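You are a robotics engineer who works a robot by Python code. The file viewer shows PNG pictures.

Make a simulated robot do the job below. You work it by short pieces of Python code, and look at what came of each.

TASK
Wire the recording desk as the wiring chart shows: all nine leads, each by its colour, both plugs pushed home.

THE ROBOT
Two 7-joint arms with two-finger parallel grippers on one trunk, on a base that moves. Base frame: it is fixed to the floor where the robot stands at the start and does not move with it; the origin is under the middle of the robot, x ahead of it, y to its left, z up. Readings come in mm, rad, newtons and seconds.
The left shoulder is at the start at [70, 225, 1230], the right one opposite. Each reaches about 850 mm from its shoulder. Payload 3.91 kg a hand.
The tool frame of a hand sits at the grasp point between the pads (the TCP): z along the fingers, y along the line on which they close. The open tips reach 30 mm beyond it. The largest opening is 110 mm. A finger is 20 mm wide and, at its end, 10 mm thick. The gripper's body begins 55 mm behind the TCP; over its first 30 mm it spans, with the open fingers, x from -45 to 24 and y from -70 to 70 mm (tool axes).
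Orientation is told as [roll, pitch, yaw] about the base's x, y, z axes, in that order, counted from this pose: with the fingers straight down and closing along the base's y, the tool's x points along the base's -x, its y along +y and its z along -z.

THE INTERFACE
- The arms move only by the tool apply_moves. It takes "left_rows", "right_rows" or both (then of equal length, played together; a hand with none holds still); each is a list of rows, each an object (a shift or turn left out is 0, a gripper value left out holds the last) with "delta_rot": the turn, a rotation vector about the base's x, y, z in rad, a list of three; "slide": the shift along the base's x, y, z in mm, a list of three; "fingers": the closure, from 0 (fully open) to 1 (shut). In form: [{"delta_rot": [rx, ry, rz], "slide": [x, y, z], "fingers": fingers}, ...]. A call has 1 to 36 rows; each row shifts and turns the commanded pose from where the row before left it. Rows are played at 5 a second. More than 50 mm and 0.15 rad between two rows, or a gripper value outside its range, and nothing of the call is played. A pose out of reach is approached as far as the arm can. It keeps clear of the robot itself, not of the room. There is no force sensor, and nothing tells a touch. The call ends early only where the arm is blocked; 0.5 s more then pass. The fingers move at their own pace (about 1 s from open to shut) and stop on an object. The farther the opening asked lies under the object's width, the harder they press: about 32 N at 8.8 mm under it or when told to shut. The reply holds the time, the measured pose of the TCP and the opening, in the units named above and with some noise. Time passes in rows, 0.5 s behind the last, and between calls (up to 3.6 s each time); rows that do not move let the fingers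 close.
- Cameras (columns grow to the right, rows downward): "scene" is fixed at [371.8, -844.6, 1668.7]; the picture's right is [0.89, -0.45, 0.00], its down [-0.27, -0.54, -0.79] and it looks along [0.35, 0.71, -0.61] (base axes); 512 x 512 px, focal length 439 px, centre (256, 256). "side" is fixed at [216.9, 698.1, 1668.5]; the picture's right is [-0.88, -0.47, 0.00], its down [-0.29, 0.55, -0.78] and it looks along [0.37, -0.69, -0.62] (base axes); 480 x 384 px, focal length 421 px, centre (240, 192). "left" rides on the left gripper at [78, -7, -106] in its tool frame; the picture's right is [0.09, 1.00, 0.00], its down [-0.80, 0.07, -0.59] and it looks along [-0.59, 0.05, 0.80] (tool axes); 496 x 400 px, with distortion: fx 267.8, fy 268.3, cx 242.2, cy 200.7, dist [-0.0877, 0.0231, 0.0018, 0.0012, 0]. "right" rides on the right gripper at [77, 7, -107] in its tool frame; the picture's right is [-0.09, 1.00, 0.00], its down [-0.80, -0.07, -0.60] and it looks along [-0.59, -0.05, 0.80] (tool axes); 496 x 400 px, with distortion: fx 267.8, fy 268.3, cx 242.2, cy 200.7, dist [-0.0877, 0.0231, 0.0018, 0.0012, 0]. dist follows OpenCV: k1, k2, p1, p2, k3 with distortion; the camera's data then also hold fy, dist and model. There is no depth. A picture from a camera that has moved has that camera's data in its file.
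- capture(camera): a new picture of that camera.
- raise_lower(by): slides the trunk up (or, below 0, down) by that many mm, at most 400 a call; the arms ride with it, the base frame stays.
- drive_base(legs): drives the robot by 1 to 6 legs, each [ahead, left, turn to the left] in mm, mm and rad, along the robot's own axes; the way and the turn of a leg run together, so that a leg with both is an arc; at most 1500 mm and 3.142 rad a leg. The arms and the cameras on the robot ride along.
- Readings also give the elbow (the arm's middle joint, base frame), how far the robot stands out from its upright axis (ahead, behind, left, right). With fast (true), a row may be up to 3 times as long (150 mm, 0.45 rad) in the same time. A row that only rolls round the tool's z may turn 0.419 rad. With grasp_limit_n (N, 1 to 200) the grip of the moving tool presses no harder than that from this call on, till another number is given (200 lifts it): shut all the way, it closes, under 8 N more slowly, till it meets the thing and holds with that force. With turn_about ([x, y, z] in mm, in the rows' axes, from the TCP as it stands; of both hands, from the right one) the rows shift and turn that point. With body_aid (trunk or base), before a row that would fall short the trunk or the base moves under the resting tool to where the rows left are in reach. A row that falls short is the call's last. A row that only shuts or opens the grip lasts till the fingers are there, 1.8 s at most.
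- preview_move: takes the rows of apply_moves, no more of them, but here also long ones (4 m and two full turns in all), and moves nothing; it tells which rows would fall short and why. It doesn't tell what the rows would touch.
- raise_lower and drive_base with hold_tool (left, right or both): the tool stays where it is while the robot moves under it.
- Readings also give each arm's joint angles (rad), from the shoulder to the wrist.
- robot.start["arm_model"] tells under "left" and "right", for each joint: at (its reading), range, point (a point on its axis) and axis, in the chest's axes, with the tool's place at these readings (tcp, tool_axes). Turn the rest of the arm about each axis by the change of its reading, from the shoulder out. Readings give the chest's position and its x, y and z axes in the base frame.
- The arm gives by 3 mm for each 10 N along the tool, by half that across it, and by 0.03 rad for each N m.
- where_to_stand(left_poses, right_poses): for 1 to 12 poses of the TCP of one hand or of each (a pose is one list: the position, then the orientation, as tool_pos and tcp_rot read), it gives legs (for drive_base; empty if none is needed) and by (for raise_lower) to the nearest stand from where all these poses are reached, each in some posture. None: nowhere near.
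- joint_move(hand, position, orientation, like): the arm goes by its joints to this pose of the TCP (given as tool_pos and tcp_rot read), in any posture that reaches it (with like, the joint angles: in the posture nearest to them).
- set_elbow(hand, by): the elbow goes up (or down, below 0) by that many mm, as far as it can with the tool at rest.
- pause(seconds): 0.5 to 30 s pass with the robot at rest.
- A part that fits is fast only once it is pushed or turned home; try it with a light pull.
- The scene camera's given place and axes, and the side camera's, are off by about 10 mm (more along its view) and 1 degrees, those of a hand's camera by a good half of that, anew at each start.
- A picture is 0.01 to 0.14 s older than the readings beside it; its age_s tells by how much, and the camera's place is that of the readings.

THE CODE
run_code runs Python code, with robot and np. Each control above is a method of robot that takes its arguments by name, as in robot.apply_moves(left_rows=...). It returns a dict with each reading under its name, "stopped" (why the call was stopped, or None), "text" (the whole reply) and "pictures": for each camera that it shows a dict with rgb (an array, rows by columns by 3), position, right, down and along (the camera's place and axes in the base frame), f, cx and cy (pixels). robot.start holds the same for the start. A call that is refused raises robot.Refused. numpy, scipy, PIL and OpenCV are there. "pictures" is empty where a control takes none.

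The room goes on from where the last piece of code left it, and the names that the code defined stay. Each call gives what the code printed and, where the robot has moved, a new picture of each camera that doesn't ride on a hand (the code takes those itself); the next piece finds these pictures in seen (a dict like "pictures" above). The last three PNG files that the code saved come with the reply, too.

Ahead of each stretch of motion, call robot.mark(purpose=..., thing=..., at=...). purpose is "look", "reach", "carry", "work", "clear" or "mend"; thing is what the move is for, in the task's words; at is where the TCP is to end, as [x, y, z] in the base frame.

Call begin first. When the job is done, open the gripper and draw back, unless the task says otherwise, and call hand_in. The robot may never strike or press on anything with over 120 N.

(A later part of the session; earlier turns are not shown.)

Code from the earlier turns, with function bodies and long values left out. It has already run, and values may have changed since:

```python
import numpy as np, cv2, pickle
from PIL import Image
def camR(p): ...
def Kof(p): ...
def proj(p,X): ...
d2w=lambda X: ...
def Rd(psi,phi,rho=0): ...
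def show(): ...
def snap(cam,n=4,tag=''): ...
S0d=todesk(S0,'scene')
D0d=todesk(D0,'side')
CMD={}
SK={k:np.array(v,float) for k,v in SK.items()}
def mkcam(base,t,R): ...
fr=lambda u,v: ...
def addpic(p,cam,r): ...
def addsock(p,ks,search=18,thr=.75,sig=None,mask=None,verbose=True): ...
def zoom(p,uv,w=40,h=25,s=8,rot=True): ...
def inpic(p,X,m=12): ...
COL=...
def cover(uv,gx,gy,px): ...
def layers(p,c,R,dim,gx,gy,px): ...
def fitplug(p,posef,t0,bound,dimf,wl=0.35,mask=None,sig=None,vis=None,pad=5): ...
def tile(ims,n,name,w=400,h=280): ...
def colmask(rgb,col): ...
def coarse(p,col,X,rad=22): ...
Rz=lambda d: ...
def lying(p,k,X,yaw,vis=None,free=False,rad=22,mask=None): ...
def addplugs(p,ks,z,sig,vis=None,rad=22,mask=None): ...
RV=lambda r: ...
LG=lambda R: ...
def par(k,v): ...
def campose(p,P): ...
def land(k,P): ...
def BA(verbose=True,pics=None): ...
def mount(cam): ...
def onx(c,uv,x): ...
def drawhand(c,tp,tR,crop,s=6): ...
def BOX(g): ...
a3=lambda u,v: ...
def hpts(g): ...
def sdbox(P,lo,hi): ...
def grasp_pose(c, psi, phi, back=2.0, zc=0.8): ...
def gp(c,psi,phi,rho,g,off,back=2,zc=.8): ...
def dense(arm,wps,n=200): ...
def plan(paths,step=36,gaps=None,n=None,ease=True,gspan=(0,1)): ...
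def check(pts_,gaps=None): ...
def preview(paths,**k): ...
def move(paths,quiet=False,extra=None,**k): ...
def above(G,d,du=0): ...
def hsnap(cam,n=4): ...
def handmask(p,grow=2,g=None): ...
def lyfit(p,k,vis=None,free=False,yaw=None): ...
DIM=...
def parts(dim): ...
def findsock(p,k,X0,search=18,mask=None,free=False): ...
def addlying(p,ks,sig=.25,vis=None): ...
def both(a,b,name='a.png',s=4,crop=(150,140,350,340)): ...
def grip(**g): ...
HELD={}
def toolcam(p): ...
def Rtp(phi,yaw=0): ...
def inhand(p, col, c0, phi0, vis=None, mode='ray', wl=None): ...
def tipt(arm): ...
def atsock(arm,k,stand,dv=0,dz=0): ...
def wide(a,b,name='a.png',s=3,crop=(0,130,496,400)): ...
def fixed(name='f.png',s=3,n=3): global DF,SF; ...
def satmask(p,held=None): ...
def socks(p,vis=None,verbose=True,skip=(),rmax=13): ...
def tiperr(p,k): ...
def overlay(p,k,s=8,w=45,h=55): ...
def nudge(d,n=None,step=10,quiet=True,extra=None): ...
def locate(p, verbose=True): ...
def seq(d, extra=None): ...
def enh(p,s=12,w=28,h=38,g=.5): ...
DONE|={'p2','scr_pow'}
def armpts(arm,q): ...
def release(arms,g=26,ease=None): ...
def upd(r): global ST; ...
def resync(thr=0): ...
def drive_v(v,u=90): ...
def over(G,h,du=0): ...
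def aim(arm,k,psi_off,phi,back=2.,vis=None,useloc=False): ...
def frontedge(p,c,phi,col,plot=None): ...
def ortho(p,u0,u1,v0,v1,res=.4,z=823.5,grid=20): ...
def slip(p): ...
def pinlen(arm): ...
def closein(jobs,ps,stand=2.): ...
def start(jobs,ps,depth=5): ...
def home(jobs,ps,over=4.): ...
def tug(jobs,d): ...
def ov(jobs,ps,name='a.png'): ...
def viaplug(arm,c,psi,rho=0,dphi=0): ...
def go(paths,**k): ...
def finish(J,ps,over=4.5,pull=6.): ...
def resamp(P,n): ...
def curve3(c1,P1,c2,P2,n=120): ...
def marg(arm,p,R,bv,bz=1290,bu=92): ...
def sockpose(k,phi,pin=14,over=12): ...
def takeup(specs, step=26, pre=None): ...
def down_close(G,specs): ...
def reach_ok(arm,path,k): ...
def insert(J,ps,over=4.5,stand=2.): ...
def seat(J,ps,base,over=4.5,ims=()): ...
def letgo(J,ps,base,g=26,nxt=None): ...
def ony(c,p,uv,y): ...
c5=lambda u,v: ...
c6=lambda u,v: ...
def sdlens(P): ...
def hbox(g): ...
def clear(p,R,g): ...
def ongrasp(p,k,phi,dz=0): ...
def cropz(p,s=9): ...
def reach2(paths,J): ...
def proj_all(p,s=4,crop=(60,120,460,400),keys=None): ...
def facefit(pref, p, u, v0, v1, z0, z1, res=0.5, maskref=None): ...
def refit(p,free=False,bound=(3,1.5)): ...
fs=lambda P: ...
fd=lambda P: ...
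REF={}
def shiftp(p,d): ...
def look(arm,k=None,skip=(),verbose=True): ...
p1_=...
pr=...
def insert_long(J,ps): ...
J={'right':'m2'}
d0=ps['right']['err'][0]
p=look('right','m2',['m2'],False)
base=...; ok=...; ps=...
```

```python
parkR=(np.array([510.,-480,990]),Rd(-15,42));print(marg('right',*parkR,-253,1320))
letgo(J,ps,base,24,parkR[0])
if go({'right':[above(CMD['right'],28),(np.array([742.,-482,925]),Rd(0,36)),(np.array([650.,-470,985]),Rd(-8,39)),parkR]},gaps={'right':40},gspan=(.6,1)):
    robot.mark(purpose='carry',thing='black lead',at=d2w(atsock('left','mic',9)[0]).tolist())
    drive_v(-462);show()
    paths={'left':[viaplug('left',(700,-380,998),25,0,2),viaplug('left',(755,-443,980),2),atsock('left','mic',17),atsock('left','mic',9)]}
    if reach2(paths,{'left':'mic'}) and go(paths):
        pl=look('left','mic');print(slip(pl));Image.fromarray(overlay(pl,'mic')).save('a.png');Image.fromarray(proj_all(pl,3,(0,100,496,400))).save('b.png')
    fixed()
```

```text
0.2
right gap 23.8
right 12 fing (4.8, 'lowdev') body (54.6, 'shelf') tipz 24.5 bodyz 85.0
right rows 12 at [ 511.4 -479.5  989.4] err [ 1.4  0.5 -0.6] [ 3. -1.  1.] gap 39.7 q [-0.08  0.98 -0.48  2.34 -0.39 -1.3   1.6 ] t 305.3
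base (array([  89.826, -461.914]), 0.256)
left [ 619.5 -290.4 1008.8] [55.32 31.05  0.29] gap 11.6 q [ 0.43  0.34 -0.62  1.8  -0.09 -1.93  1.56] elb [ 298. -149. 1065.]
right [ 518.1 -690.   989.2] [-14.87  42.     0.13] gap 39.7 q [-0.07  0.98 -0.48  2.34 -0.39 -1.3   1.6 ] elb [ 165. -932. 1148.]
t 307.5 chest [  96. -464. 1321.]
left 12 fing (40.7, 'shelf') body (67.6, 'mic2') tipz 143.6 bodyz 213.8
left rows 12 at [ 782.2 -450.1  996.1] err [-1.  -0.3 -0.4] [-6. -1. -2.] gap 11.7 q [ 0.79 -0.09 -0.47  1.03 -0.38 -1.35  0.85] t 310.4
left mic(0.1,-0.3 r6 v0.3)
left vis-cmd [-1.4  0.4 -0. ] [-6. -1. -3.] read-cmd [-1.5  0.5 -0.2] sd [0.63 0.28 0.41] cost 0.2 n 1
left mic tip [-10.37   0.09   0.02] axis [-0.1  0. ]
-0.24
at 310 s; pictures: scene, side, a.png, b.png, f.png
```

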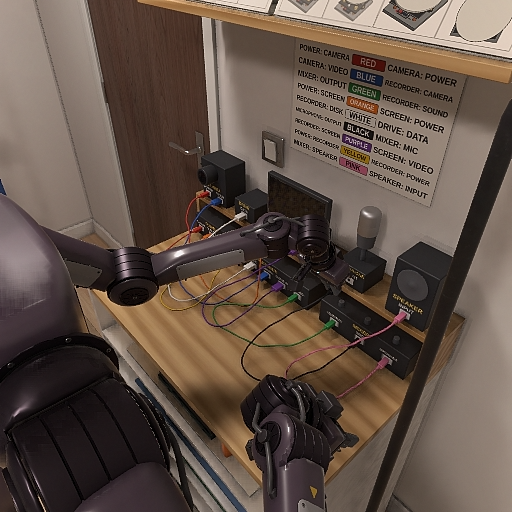

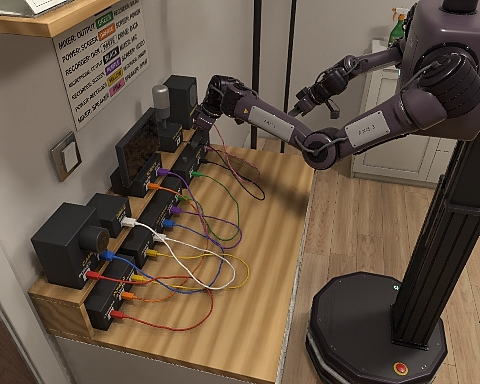

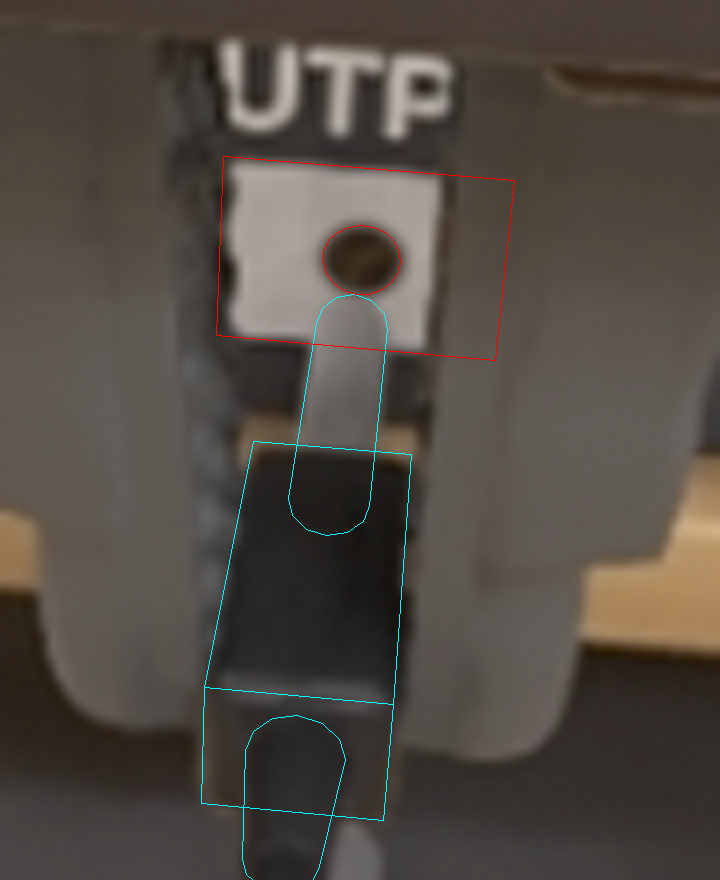

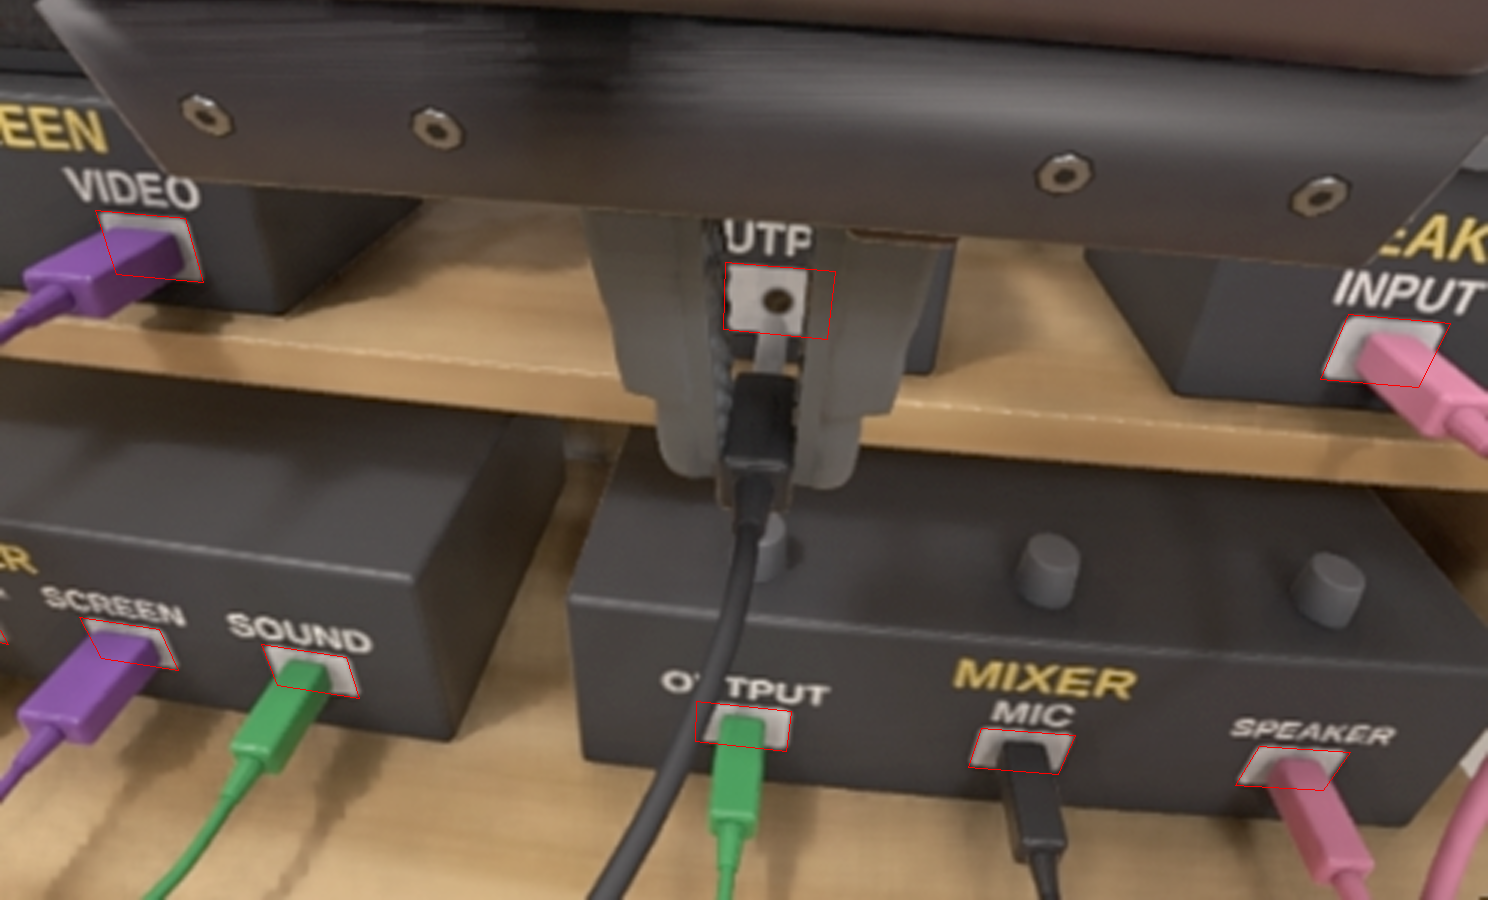

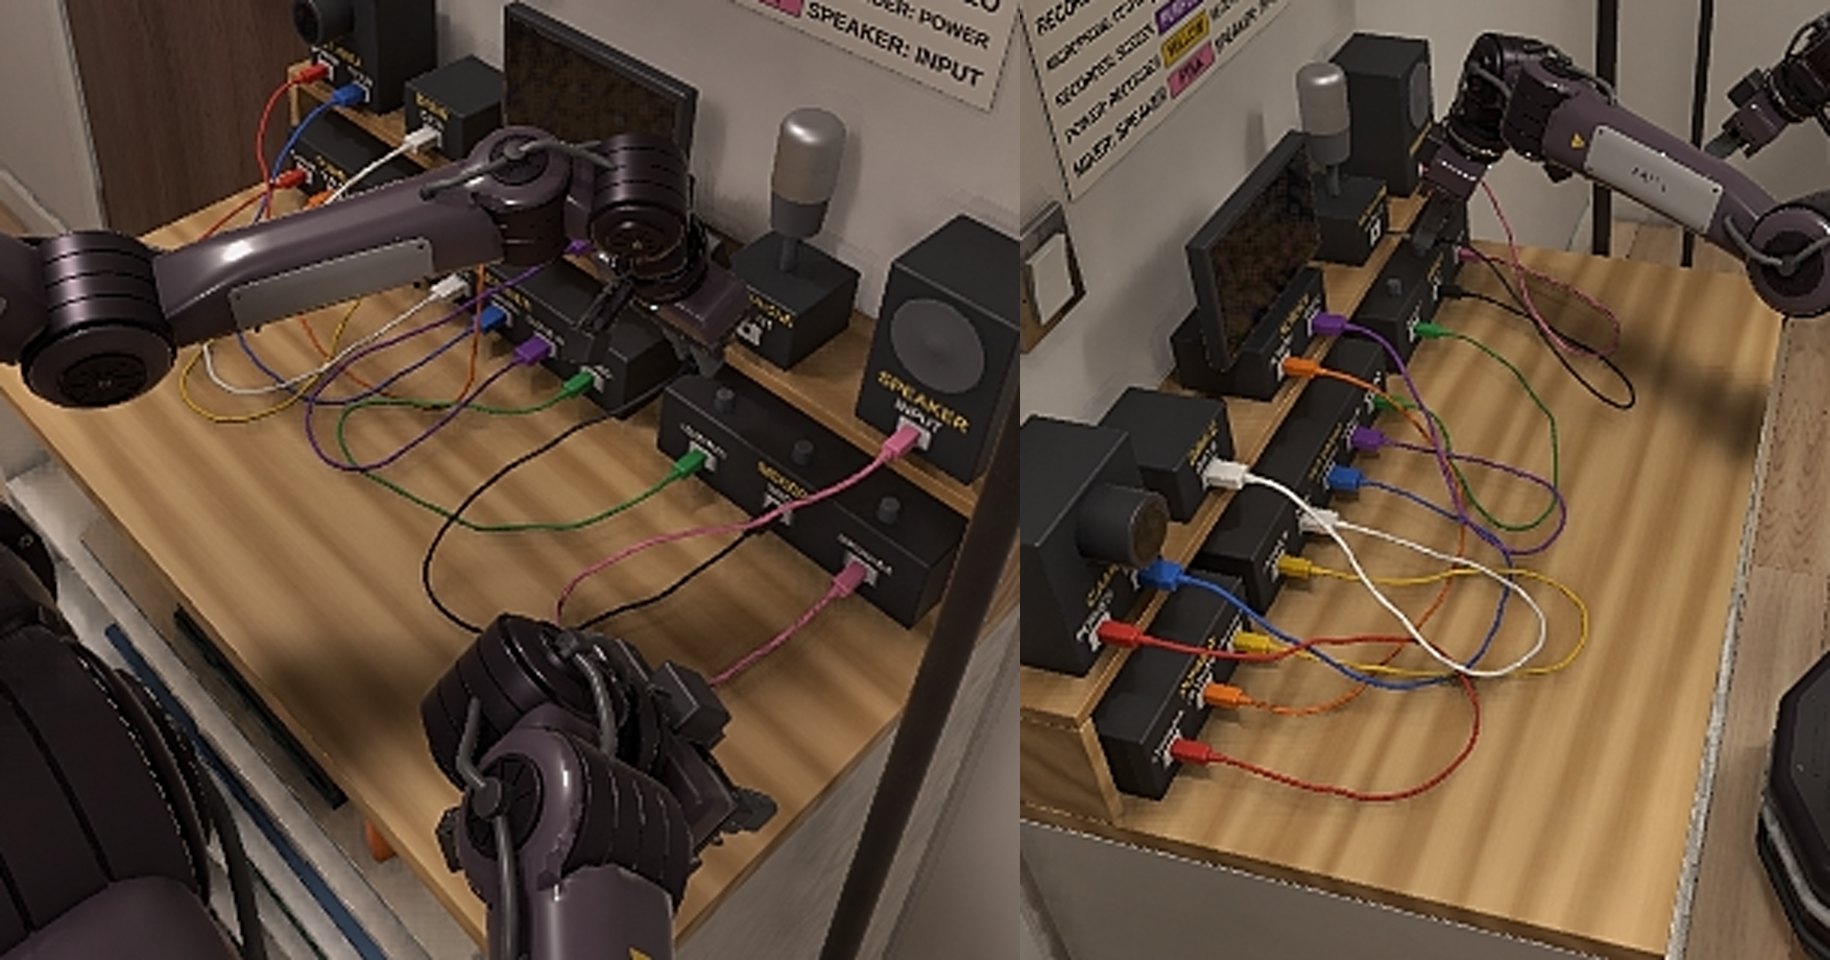

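```python
def insert_long(J,ps):
    a0=list(J)[0];k=J[a0]
    robot.mark(purpose='work',thing='black lead',at=d2w(atsock(a0,k,-pinlen(a0))[0]).tolist())
    ps=closein(J,ps,2.);base={a_:(p['vp']-p['cmd'][0]) for a_,p in ps.items()};ims=[overlay(ps[a0],k)];print('base lag',base[a0].round(1))
    ps=start(J,ps,7)
    if ps[a0]['err'][0]<2.8:
        print('NOT ENTERED?');Image.fromarray(np.hstack(ims+[overlay(ps[a0],k)])).save('a.png');return ps,base,False
    d0=ps[a0]['err'][0];seq({a0:[[6,0,0]]*3});p=look(a0,k,[k],False);ps={a0:p};print('lag',(p['vp']-p['cmd'][0]).round(1))
    if p['err'][0]-d0<12:
        print('STUCK?');Image.fromarray(np.hstack(ims+[overlay(p,k)])).save('a.png');return ps,base,False
    return seat(J,ps,base,4.2,ims)
print(clear(*atsock('left','mic',-31),24))
J={'left':'mic'};ps,base,ok=insert_long(J,{'left':pl});print(ok)
Image.fromarray(proj_all(ps['left'],3,(0,100,496,400))).save('b.png')
```

```text
{'fing': (4.6, 'mic'), 'body': (27.6, 'mic2'), 'tipz': 143.6, 'bodyz': 213.8}
left mic tip [-2.99  1.61  0.08] axis [-0.1 -0.1]
base lag [-2.3  2.   0.2]
left mic tip [ 7.98  0.45 -0.55] axis [ 0.1 -0.1]
left slip -0.09 lag [-1.4  2.2 -0.4] [-5.  1.  2.]
left mic tip [21.2   1.15 -0.35] axis [ 0.2 -0.5]
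lag [-5.9  2.7  0.3]
left mic tip [30.86  0.63 -0.22] axis [ 0.1 -0.8]
left HOME slip -0.24 lag [-8.7  2.3  0.6] [ 0. 13.  0.]
pressed by {'left': np.float64(6.4)}
left mic tip [30.85  0.48 -0.35] axis [ 0.1 -0.3]
left TUG slip -0.22 lag [-0.4  2.2 -0. ] [-2.  4.  0.]
left depth change under pull -0.01
True
at 316 s; pictures: scene, side, a.png, b.png
```

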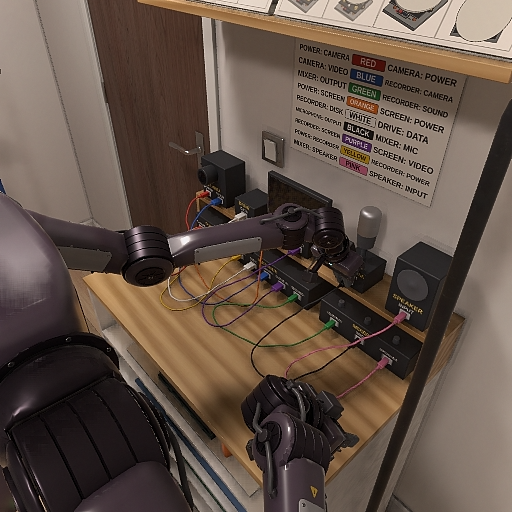

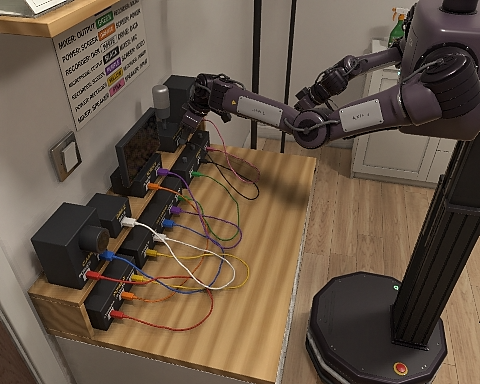

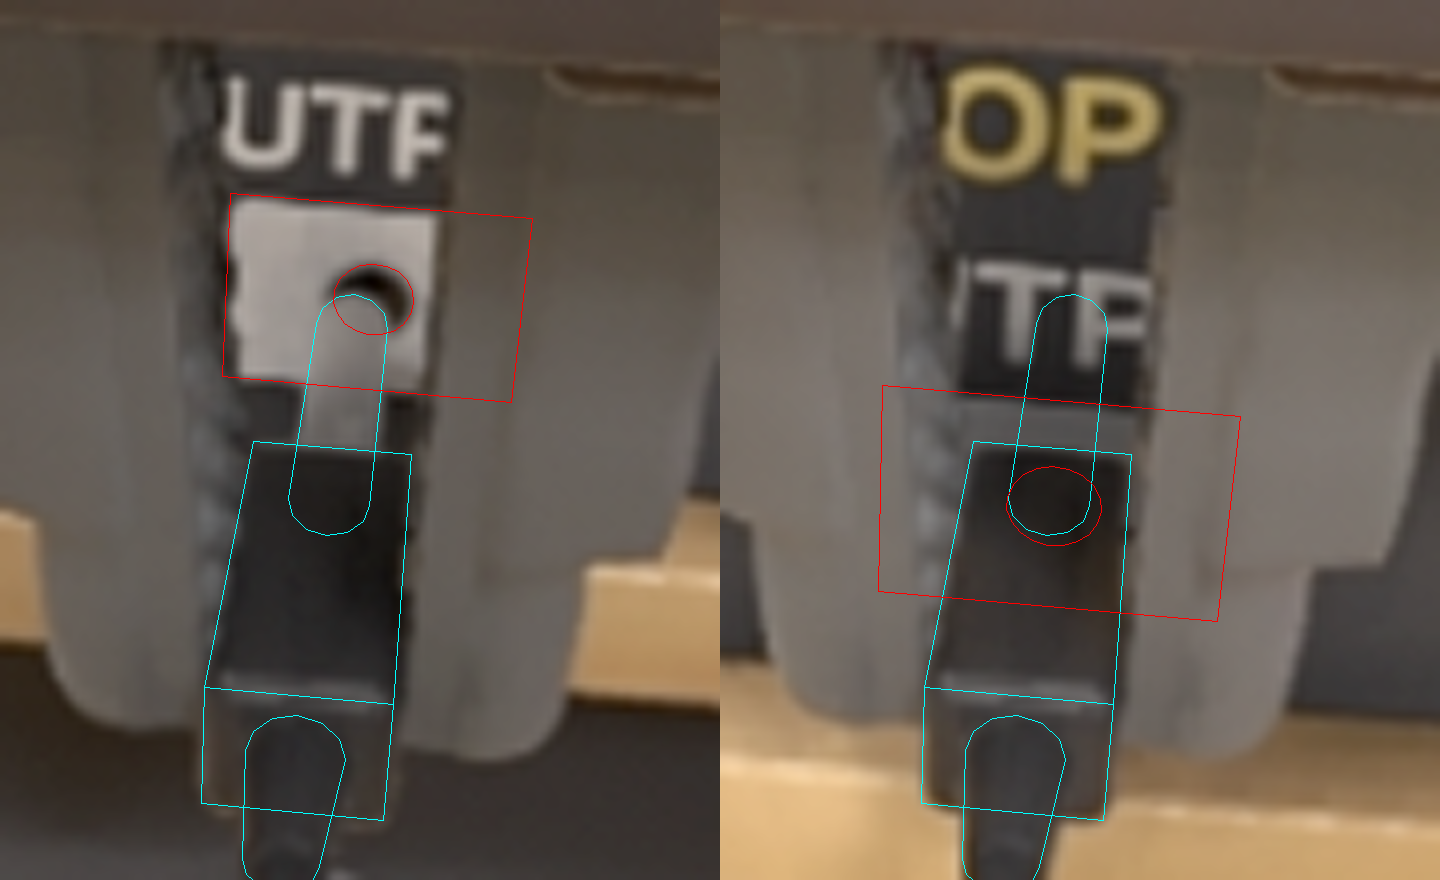

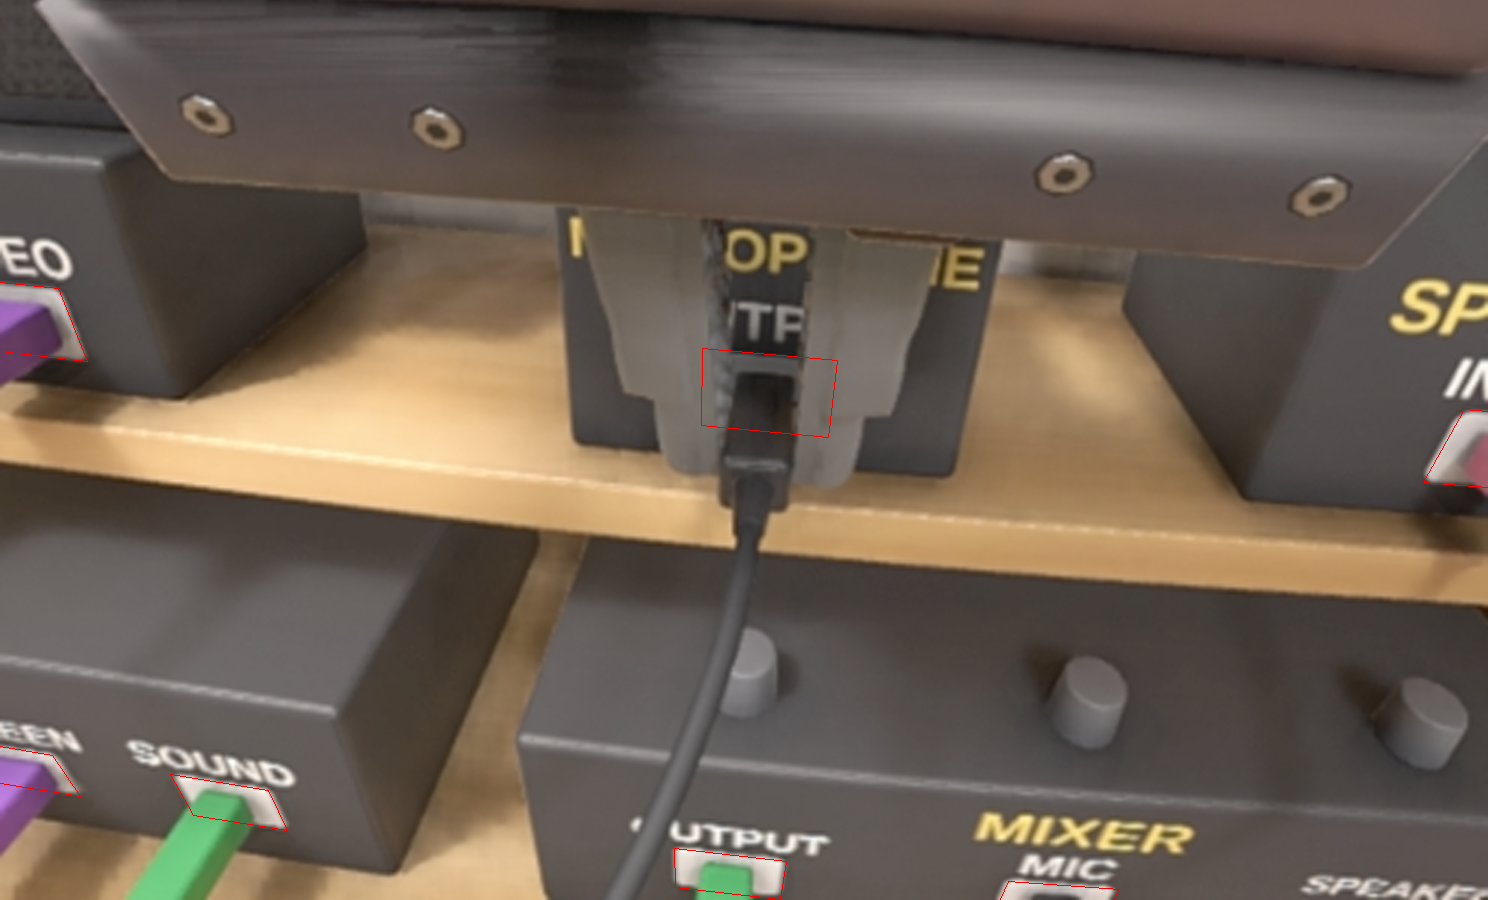

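```python
parkL=(np.array([540.,-270,1030]),Rd(10,48));print(marg('left',*parkL,-464,1320))
letgo(J,ps,base,24,parkL[0])
go({'left':[above(CMD['left'],40),(np.array([700.,-395,1045]),Rd(4,35)),parkL],'right':[(CMD['right'][0]+[-10,0,5],CMD['right'][1])]},gaps={'left':110,'right':110},gspan=(.45,1))
show()
SF=mkcam(snap('scene',8),S0d['position'],camR(S0d));DF=mkcam(snap('side',8),D0d['position'],camR(D0d))
Image.fromarray(cv2.resize(SF['rgb'][20:420,140:480],None,fx=4,fy=4,interpolation=cv2.INTER_CUBIC)).save('a.png')
Image.fromarray(cv2.resize(DF['rgb'][70:350,20:290],None,fx=5,fy=5,interpolation=cv2.INTER_CUBIC)).save('b.png')
pl=look('left');pr=look('right');wide(pl,pr,'c.png',s=3,crop=(0,130,496,400))
```

```text
0.2
left gap 23.7
left 13 fing (13.9, 'mic') body (25.3, 'mic2') tipz 143.3 bodyz 210.4
right 13 fing (114.5, 'pole') body (138.9, 'pole') tipz 138.5 bodyz 183.9
left rows 13 at [ 538.8 -269.8 1030.2] err [-1.2  0.2  0.2] [-3.  3. -1.] gap 109.6 q [ 0.14  1.   -0.71  2.37 -0.13 -1.34  1.39] t 320.2
right rows 13 at [ 508.3 -688.7  993.4] err [ 0.2  1.3 -0.8] [-3. -3.  1.] gap 110.1 q [-0.09  1.01 -0.48  2.37 -0.37 -1.31  1.61] t 320.2
left [ 538.8 -269.8 1030.2] [ 9.92 47.78 -0.12] gap 109.6 q [ 0.14  1.   -0.71  2.37 -0.13 -1.34  1.39] elb [ 204.   13. 1155.]
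right [ 508.3 -688.7  993.4] [-14.81  42.23   0.  ] gap 110.1 q [-0.09  1.01 -0.48  2.37 -0.37 -1.31  1.61] elb [ 166. -938. 1154.]
t 320.2 chest [  97. -462. 1322.]
left 
left vis-cmd [-1.8  0.9  0.9] [-3.  3. -2.] read-cmd [-1.8  0.9  0.9] sd [0.7 0.7 0.7] cost 0.0 n 0
right 
right vis-cmd [ 0.5  1.7 -0.8] [-3. -3.  1.] read-cmd [ 0.5  1.7 -0.8] sd [0.7 0.7 0.7] cost 0.0 n 0
at 320 s; pictures: scene, side, a.png, b.png, c.png
```

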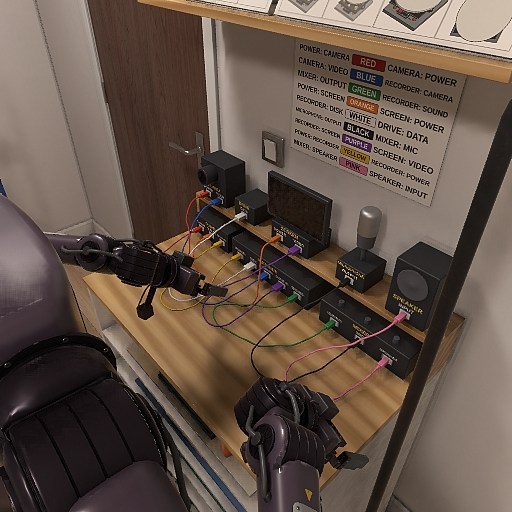

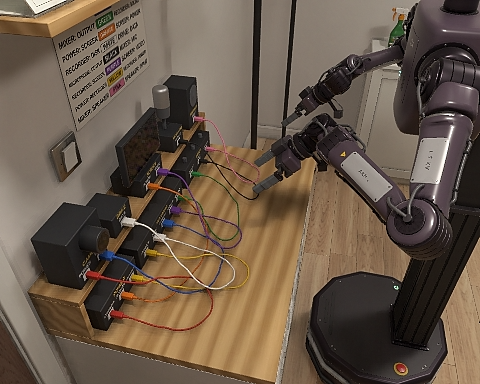

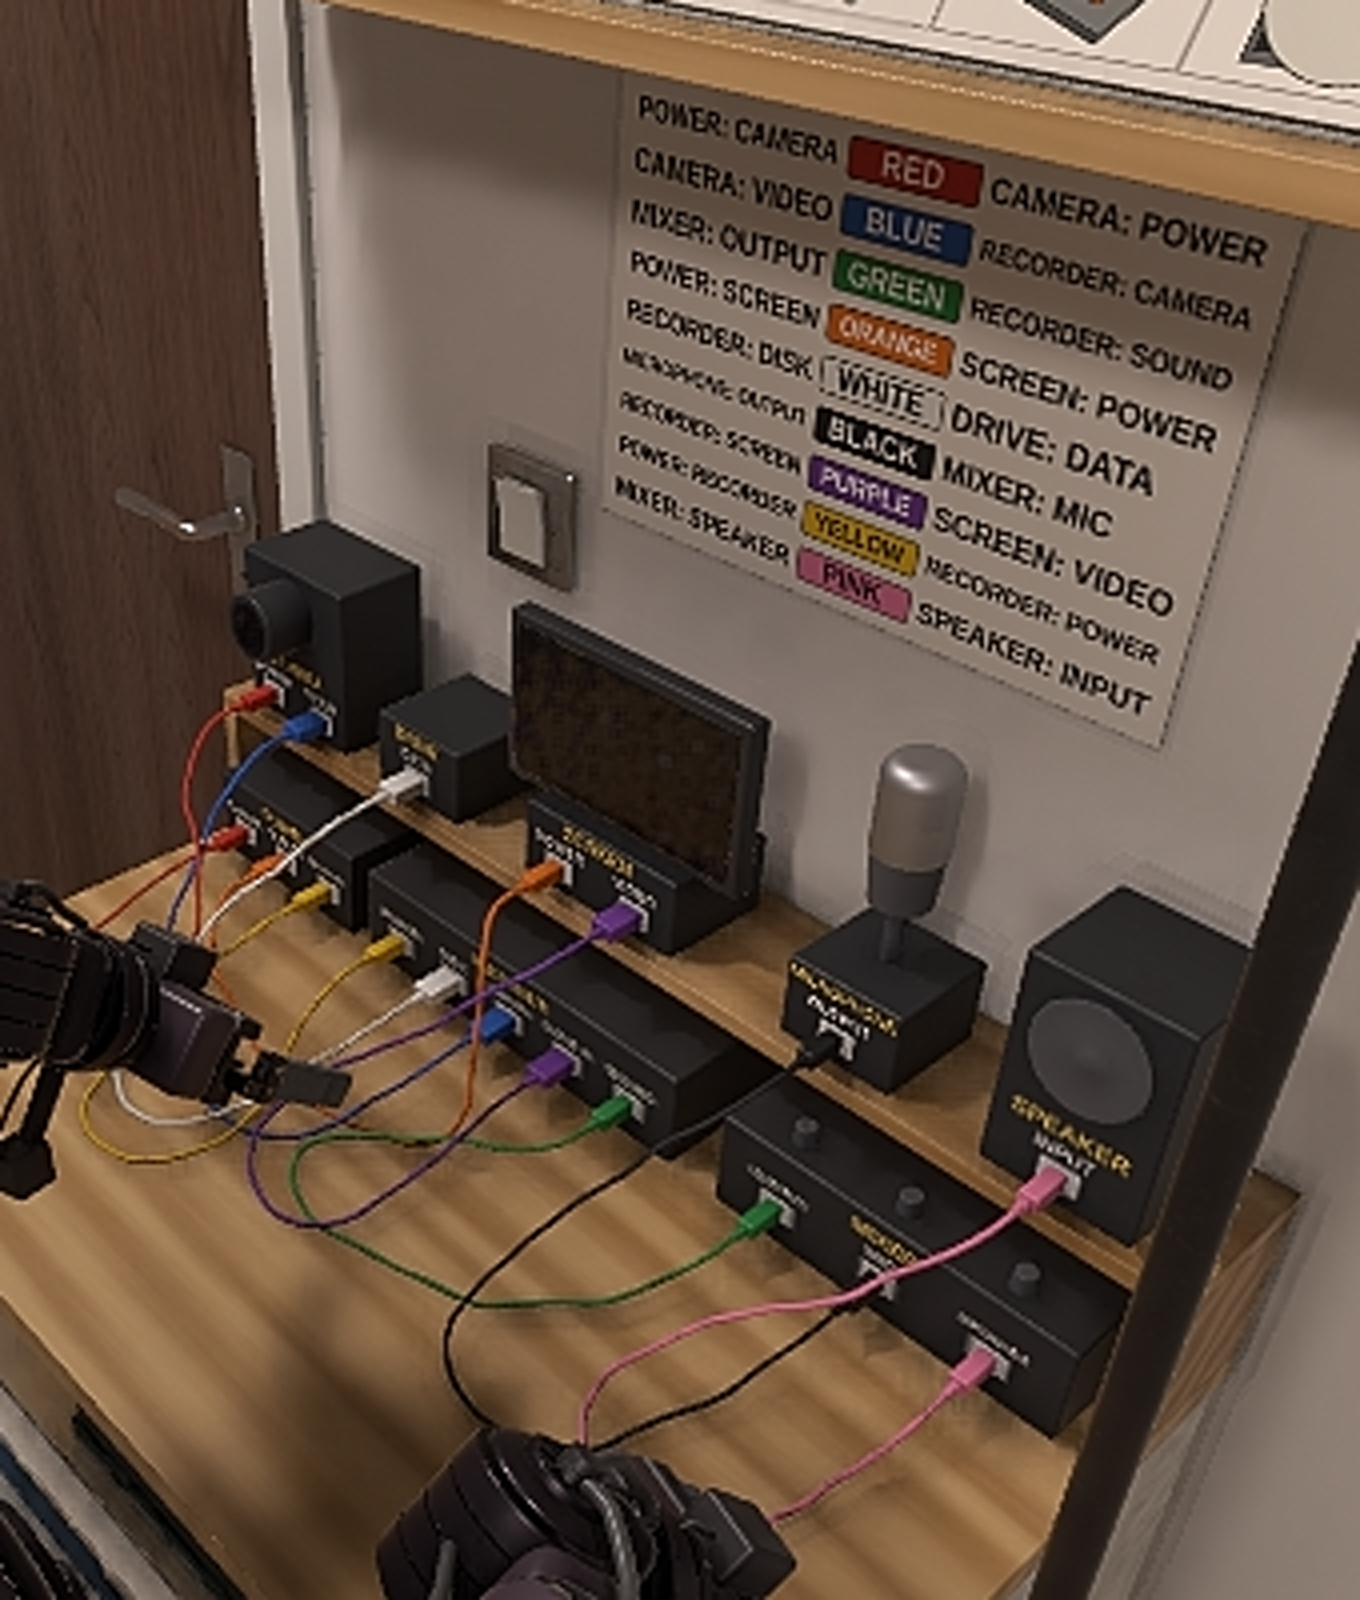

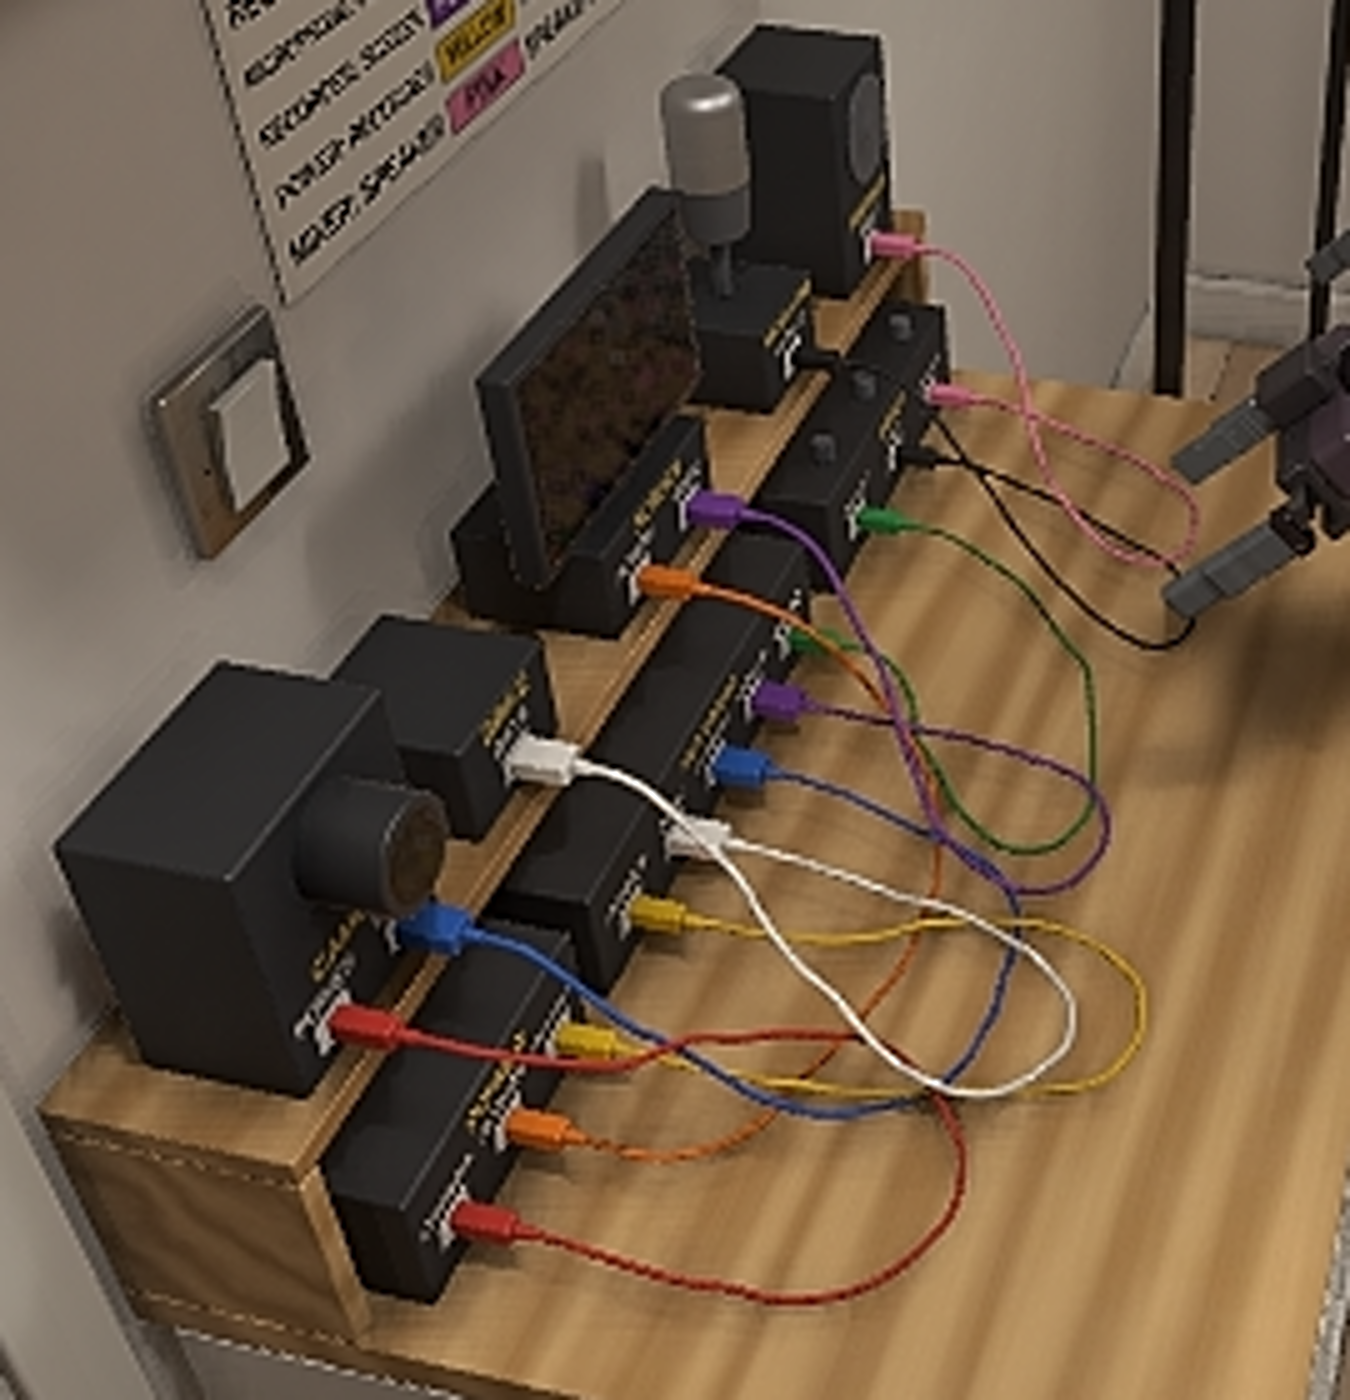

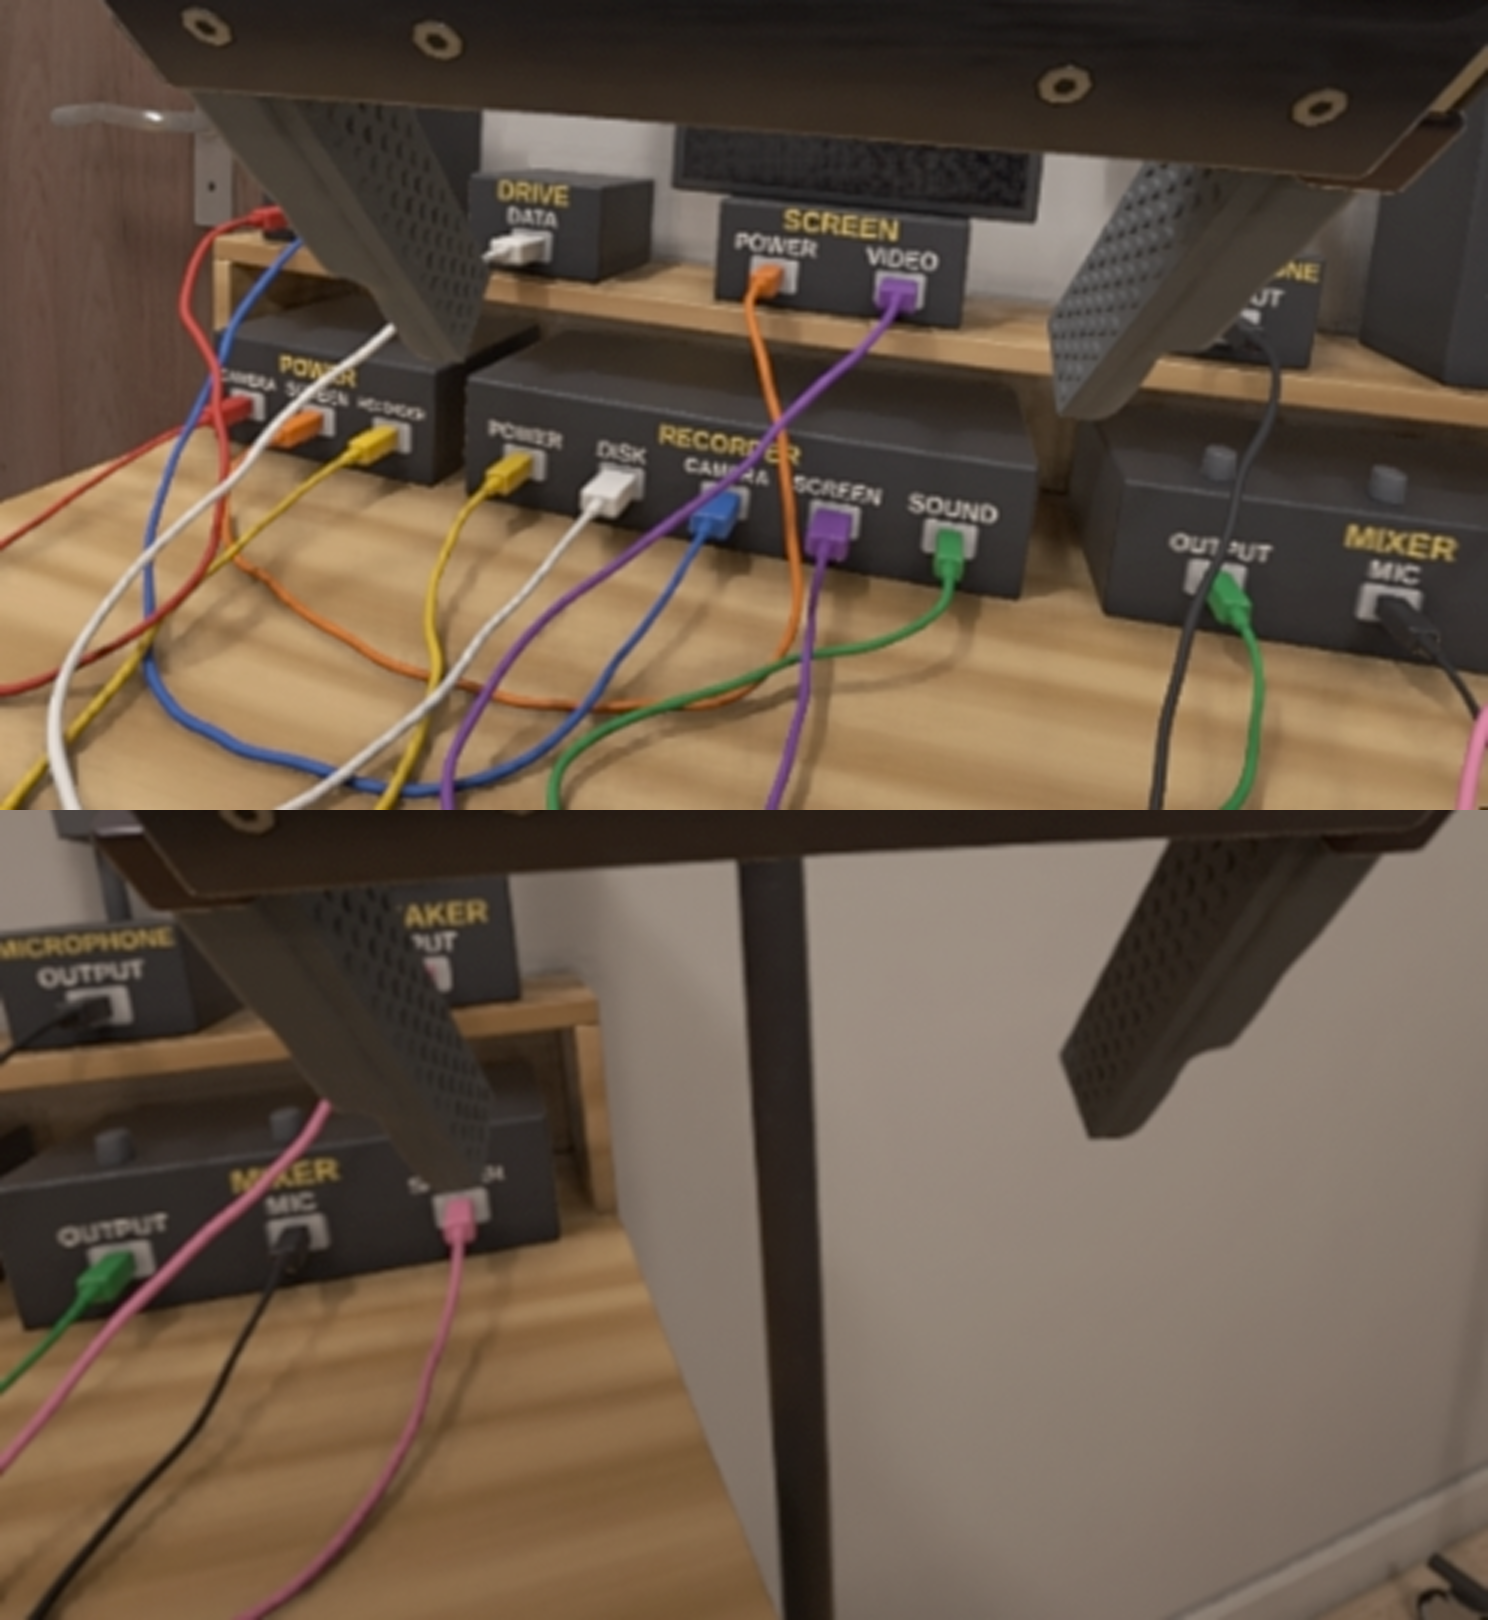

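```python
WHO={'p1':'red','cam_pow':'red','cam_vid':'blue','r3':'blue','m1':'green','r5':'green','p2':'orange','scr_pow':'orange','r2':'white','drive':'white','mic':'black','m2':'black','r4':'purple','scr_vid':'purple','p3':'yellow','r1':'yellow','m3':'pink','spk':'pink'}
print(set(WHO)==set(SK)==set(DONE))
def tile(p,k,w=16,s=9):
    c=SK[k]+[-15,0,0];pin,boot,cab,faces=parts(DIM[COL[WHO[k]]]);uv=proj(p,c)[0];x0,y0=int(uv[0]-w),int(uv[1]-w*.7);hh=int(w*1.4)
    im=cv2.resize(((p['rgb'][y0:y0+hh,x0:x0+2*w]/255.)**.7*255).astype(np.uint8),None,fx=s,fy=s,interpolation=cv2.INTER_CUBIC);e=p['position']-c
    for P,n in faces:
        if (e-P.mean(0))@n>0: cv2.polylines(im,[cv2.convexHull((((proj(p,P+c)-[x0,y0]+.5)*s-.5).round()).astype(np.int32))],True,(0,255,255),1)
    cv2.putText(im,k,(4,16),0,.55,(255,255,255));return im
ks=list(SK)
for p,nm in ((DF,'a.png'),(SF,'b.png')):
    T=[tile(p,k) for k in ks];Image.fromarray(np.vstack([np.hstack(T[i:i+6]) for i in range(0,18,6)])).save(nm)
```

```text
True
at 320 s; pictures: a.png, b.png
```

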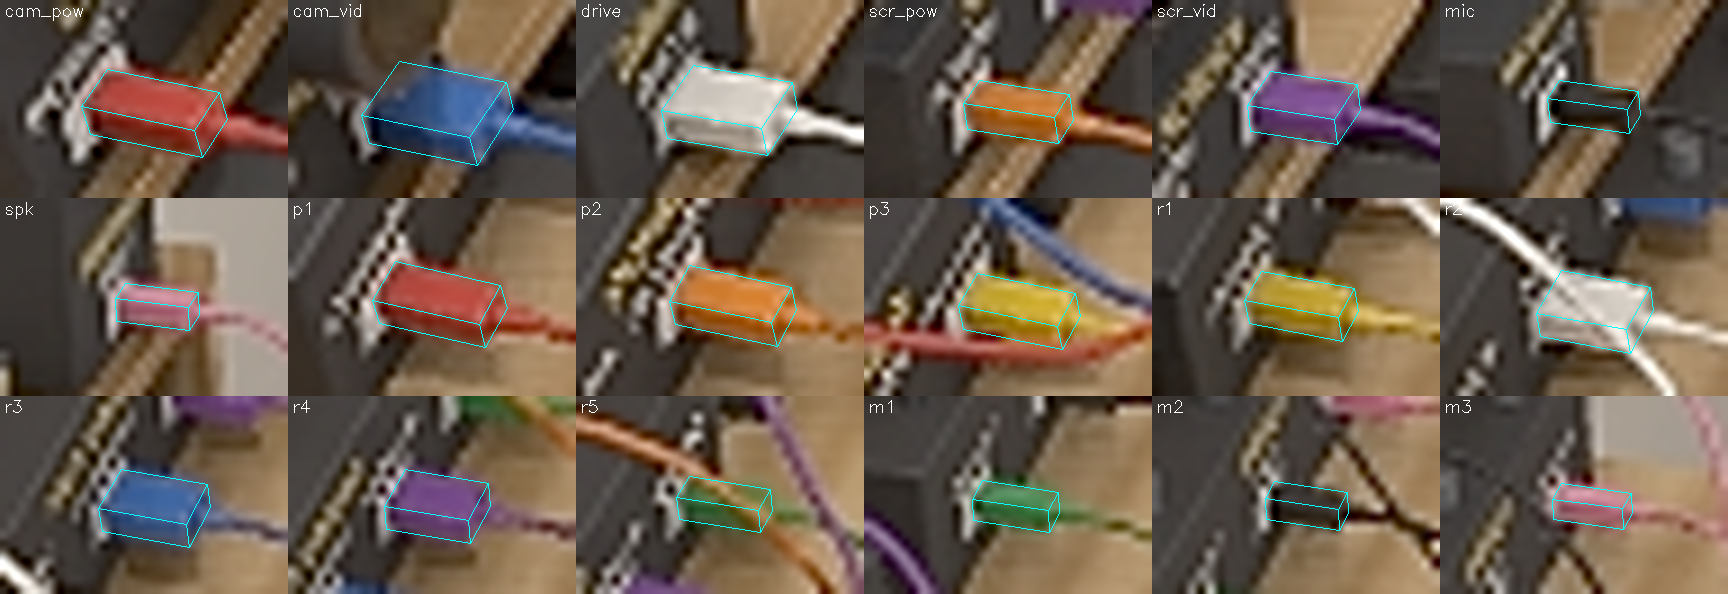

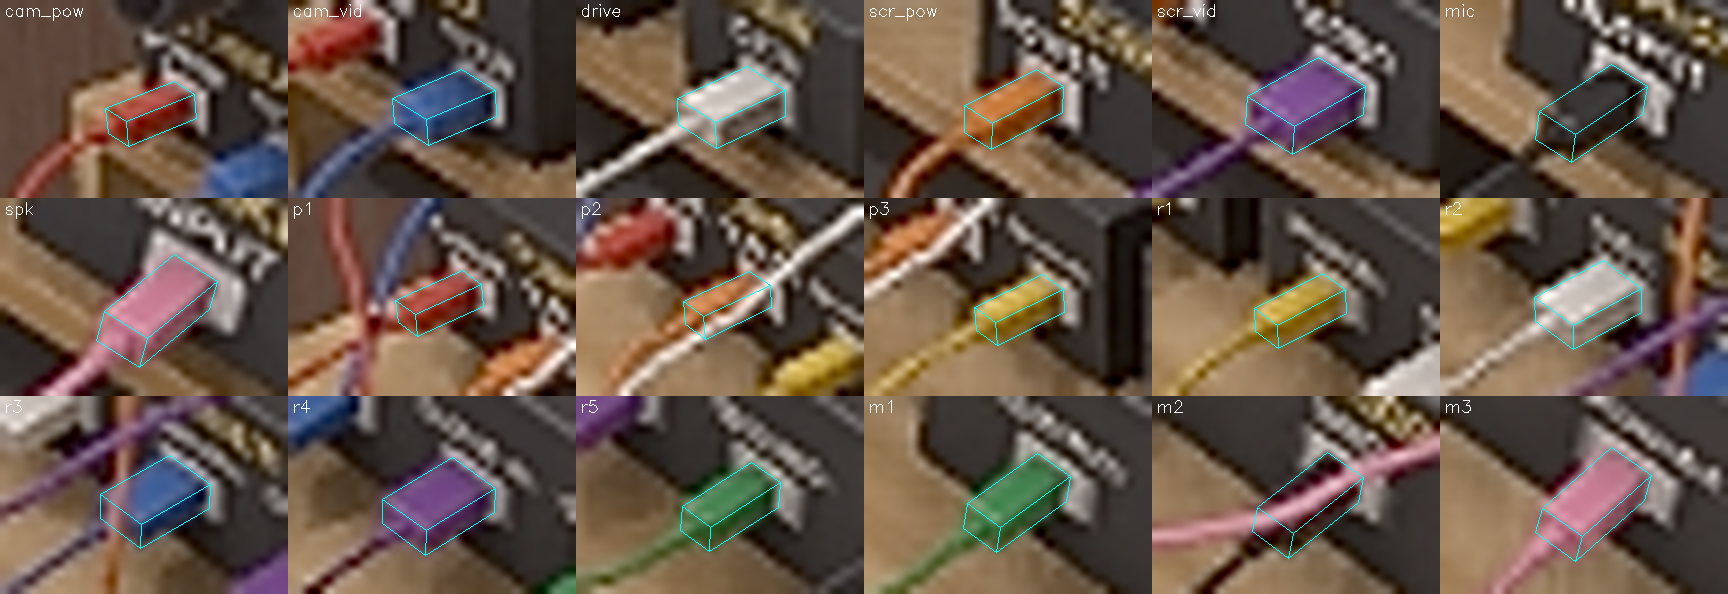

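Request:
hand_in()

```text
Handed in.
```

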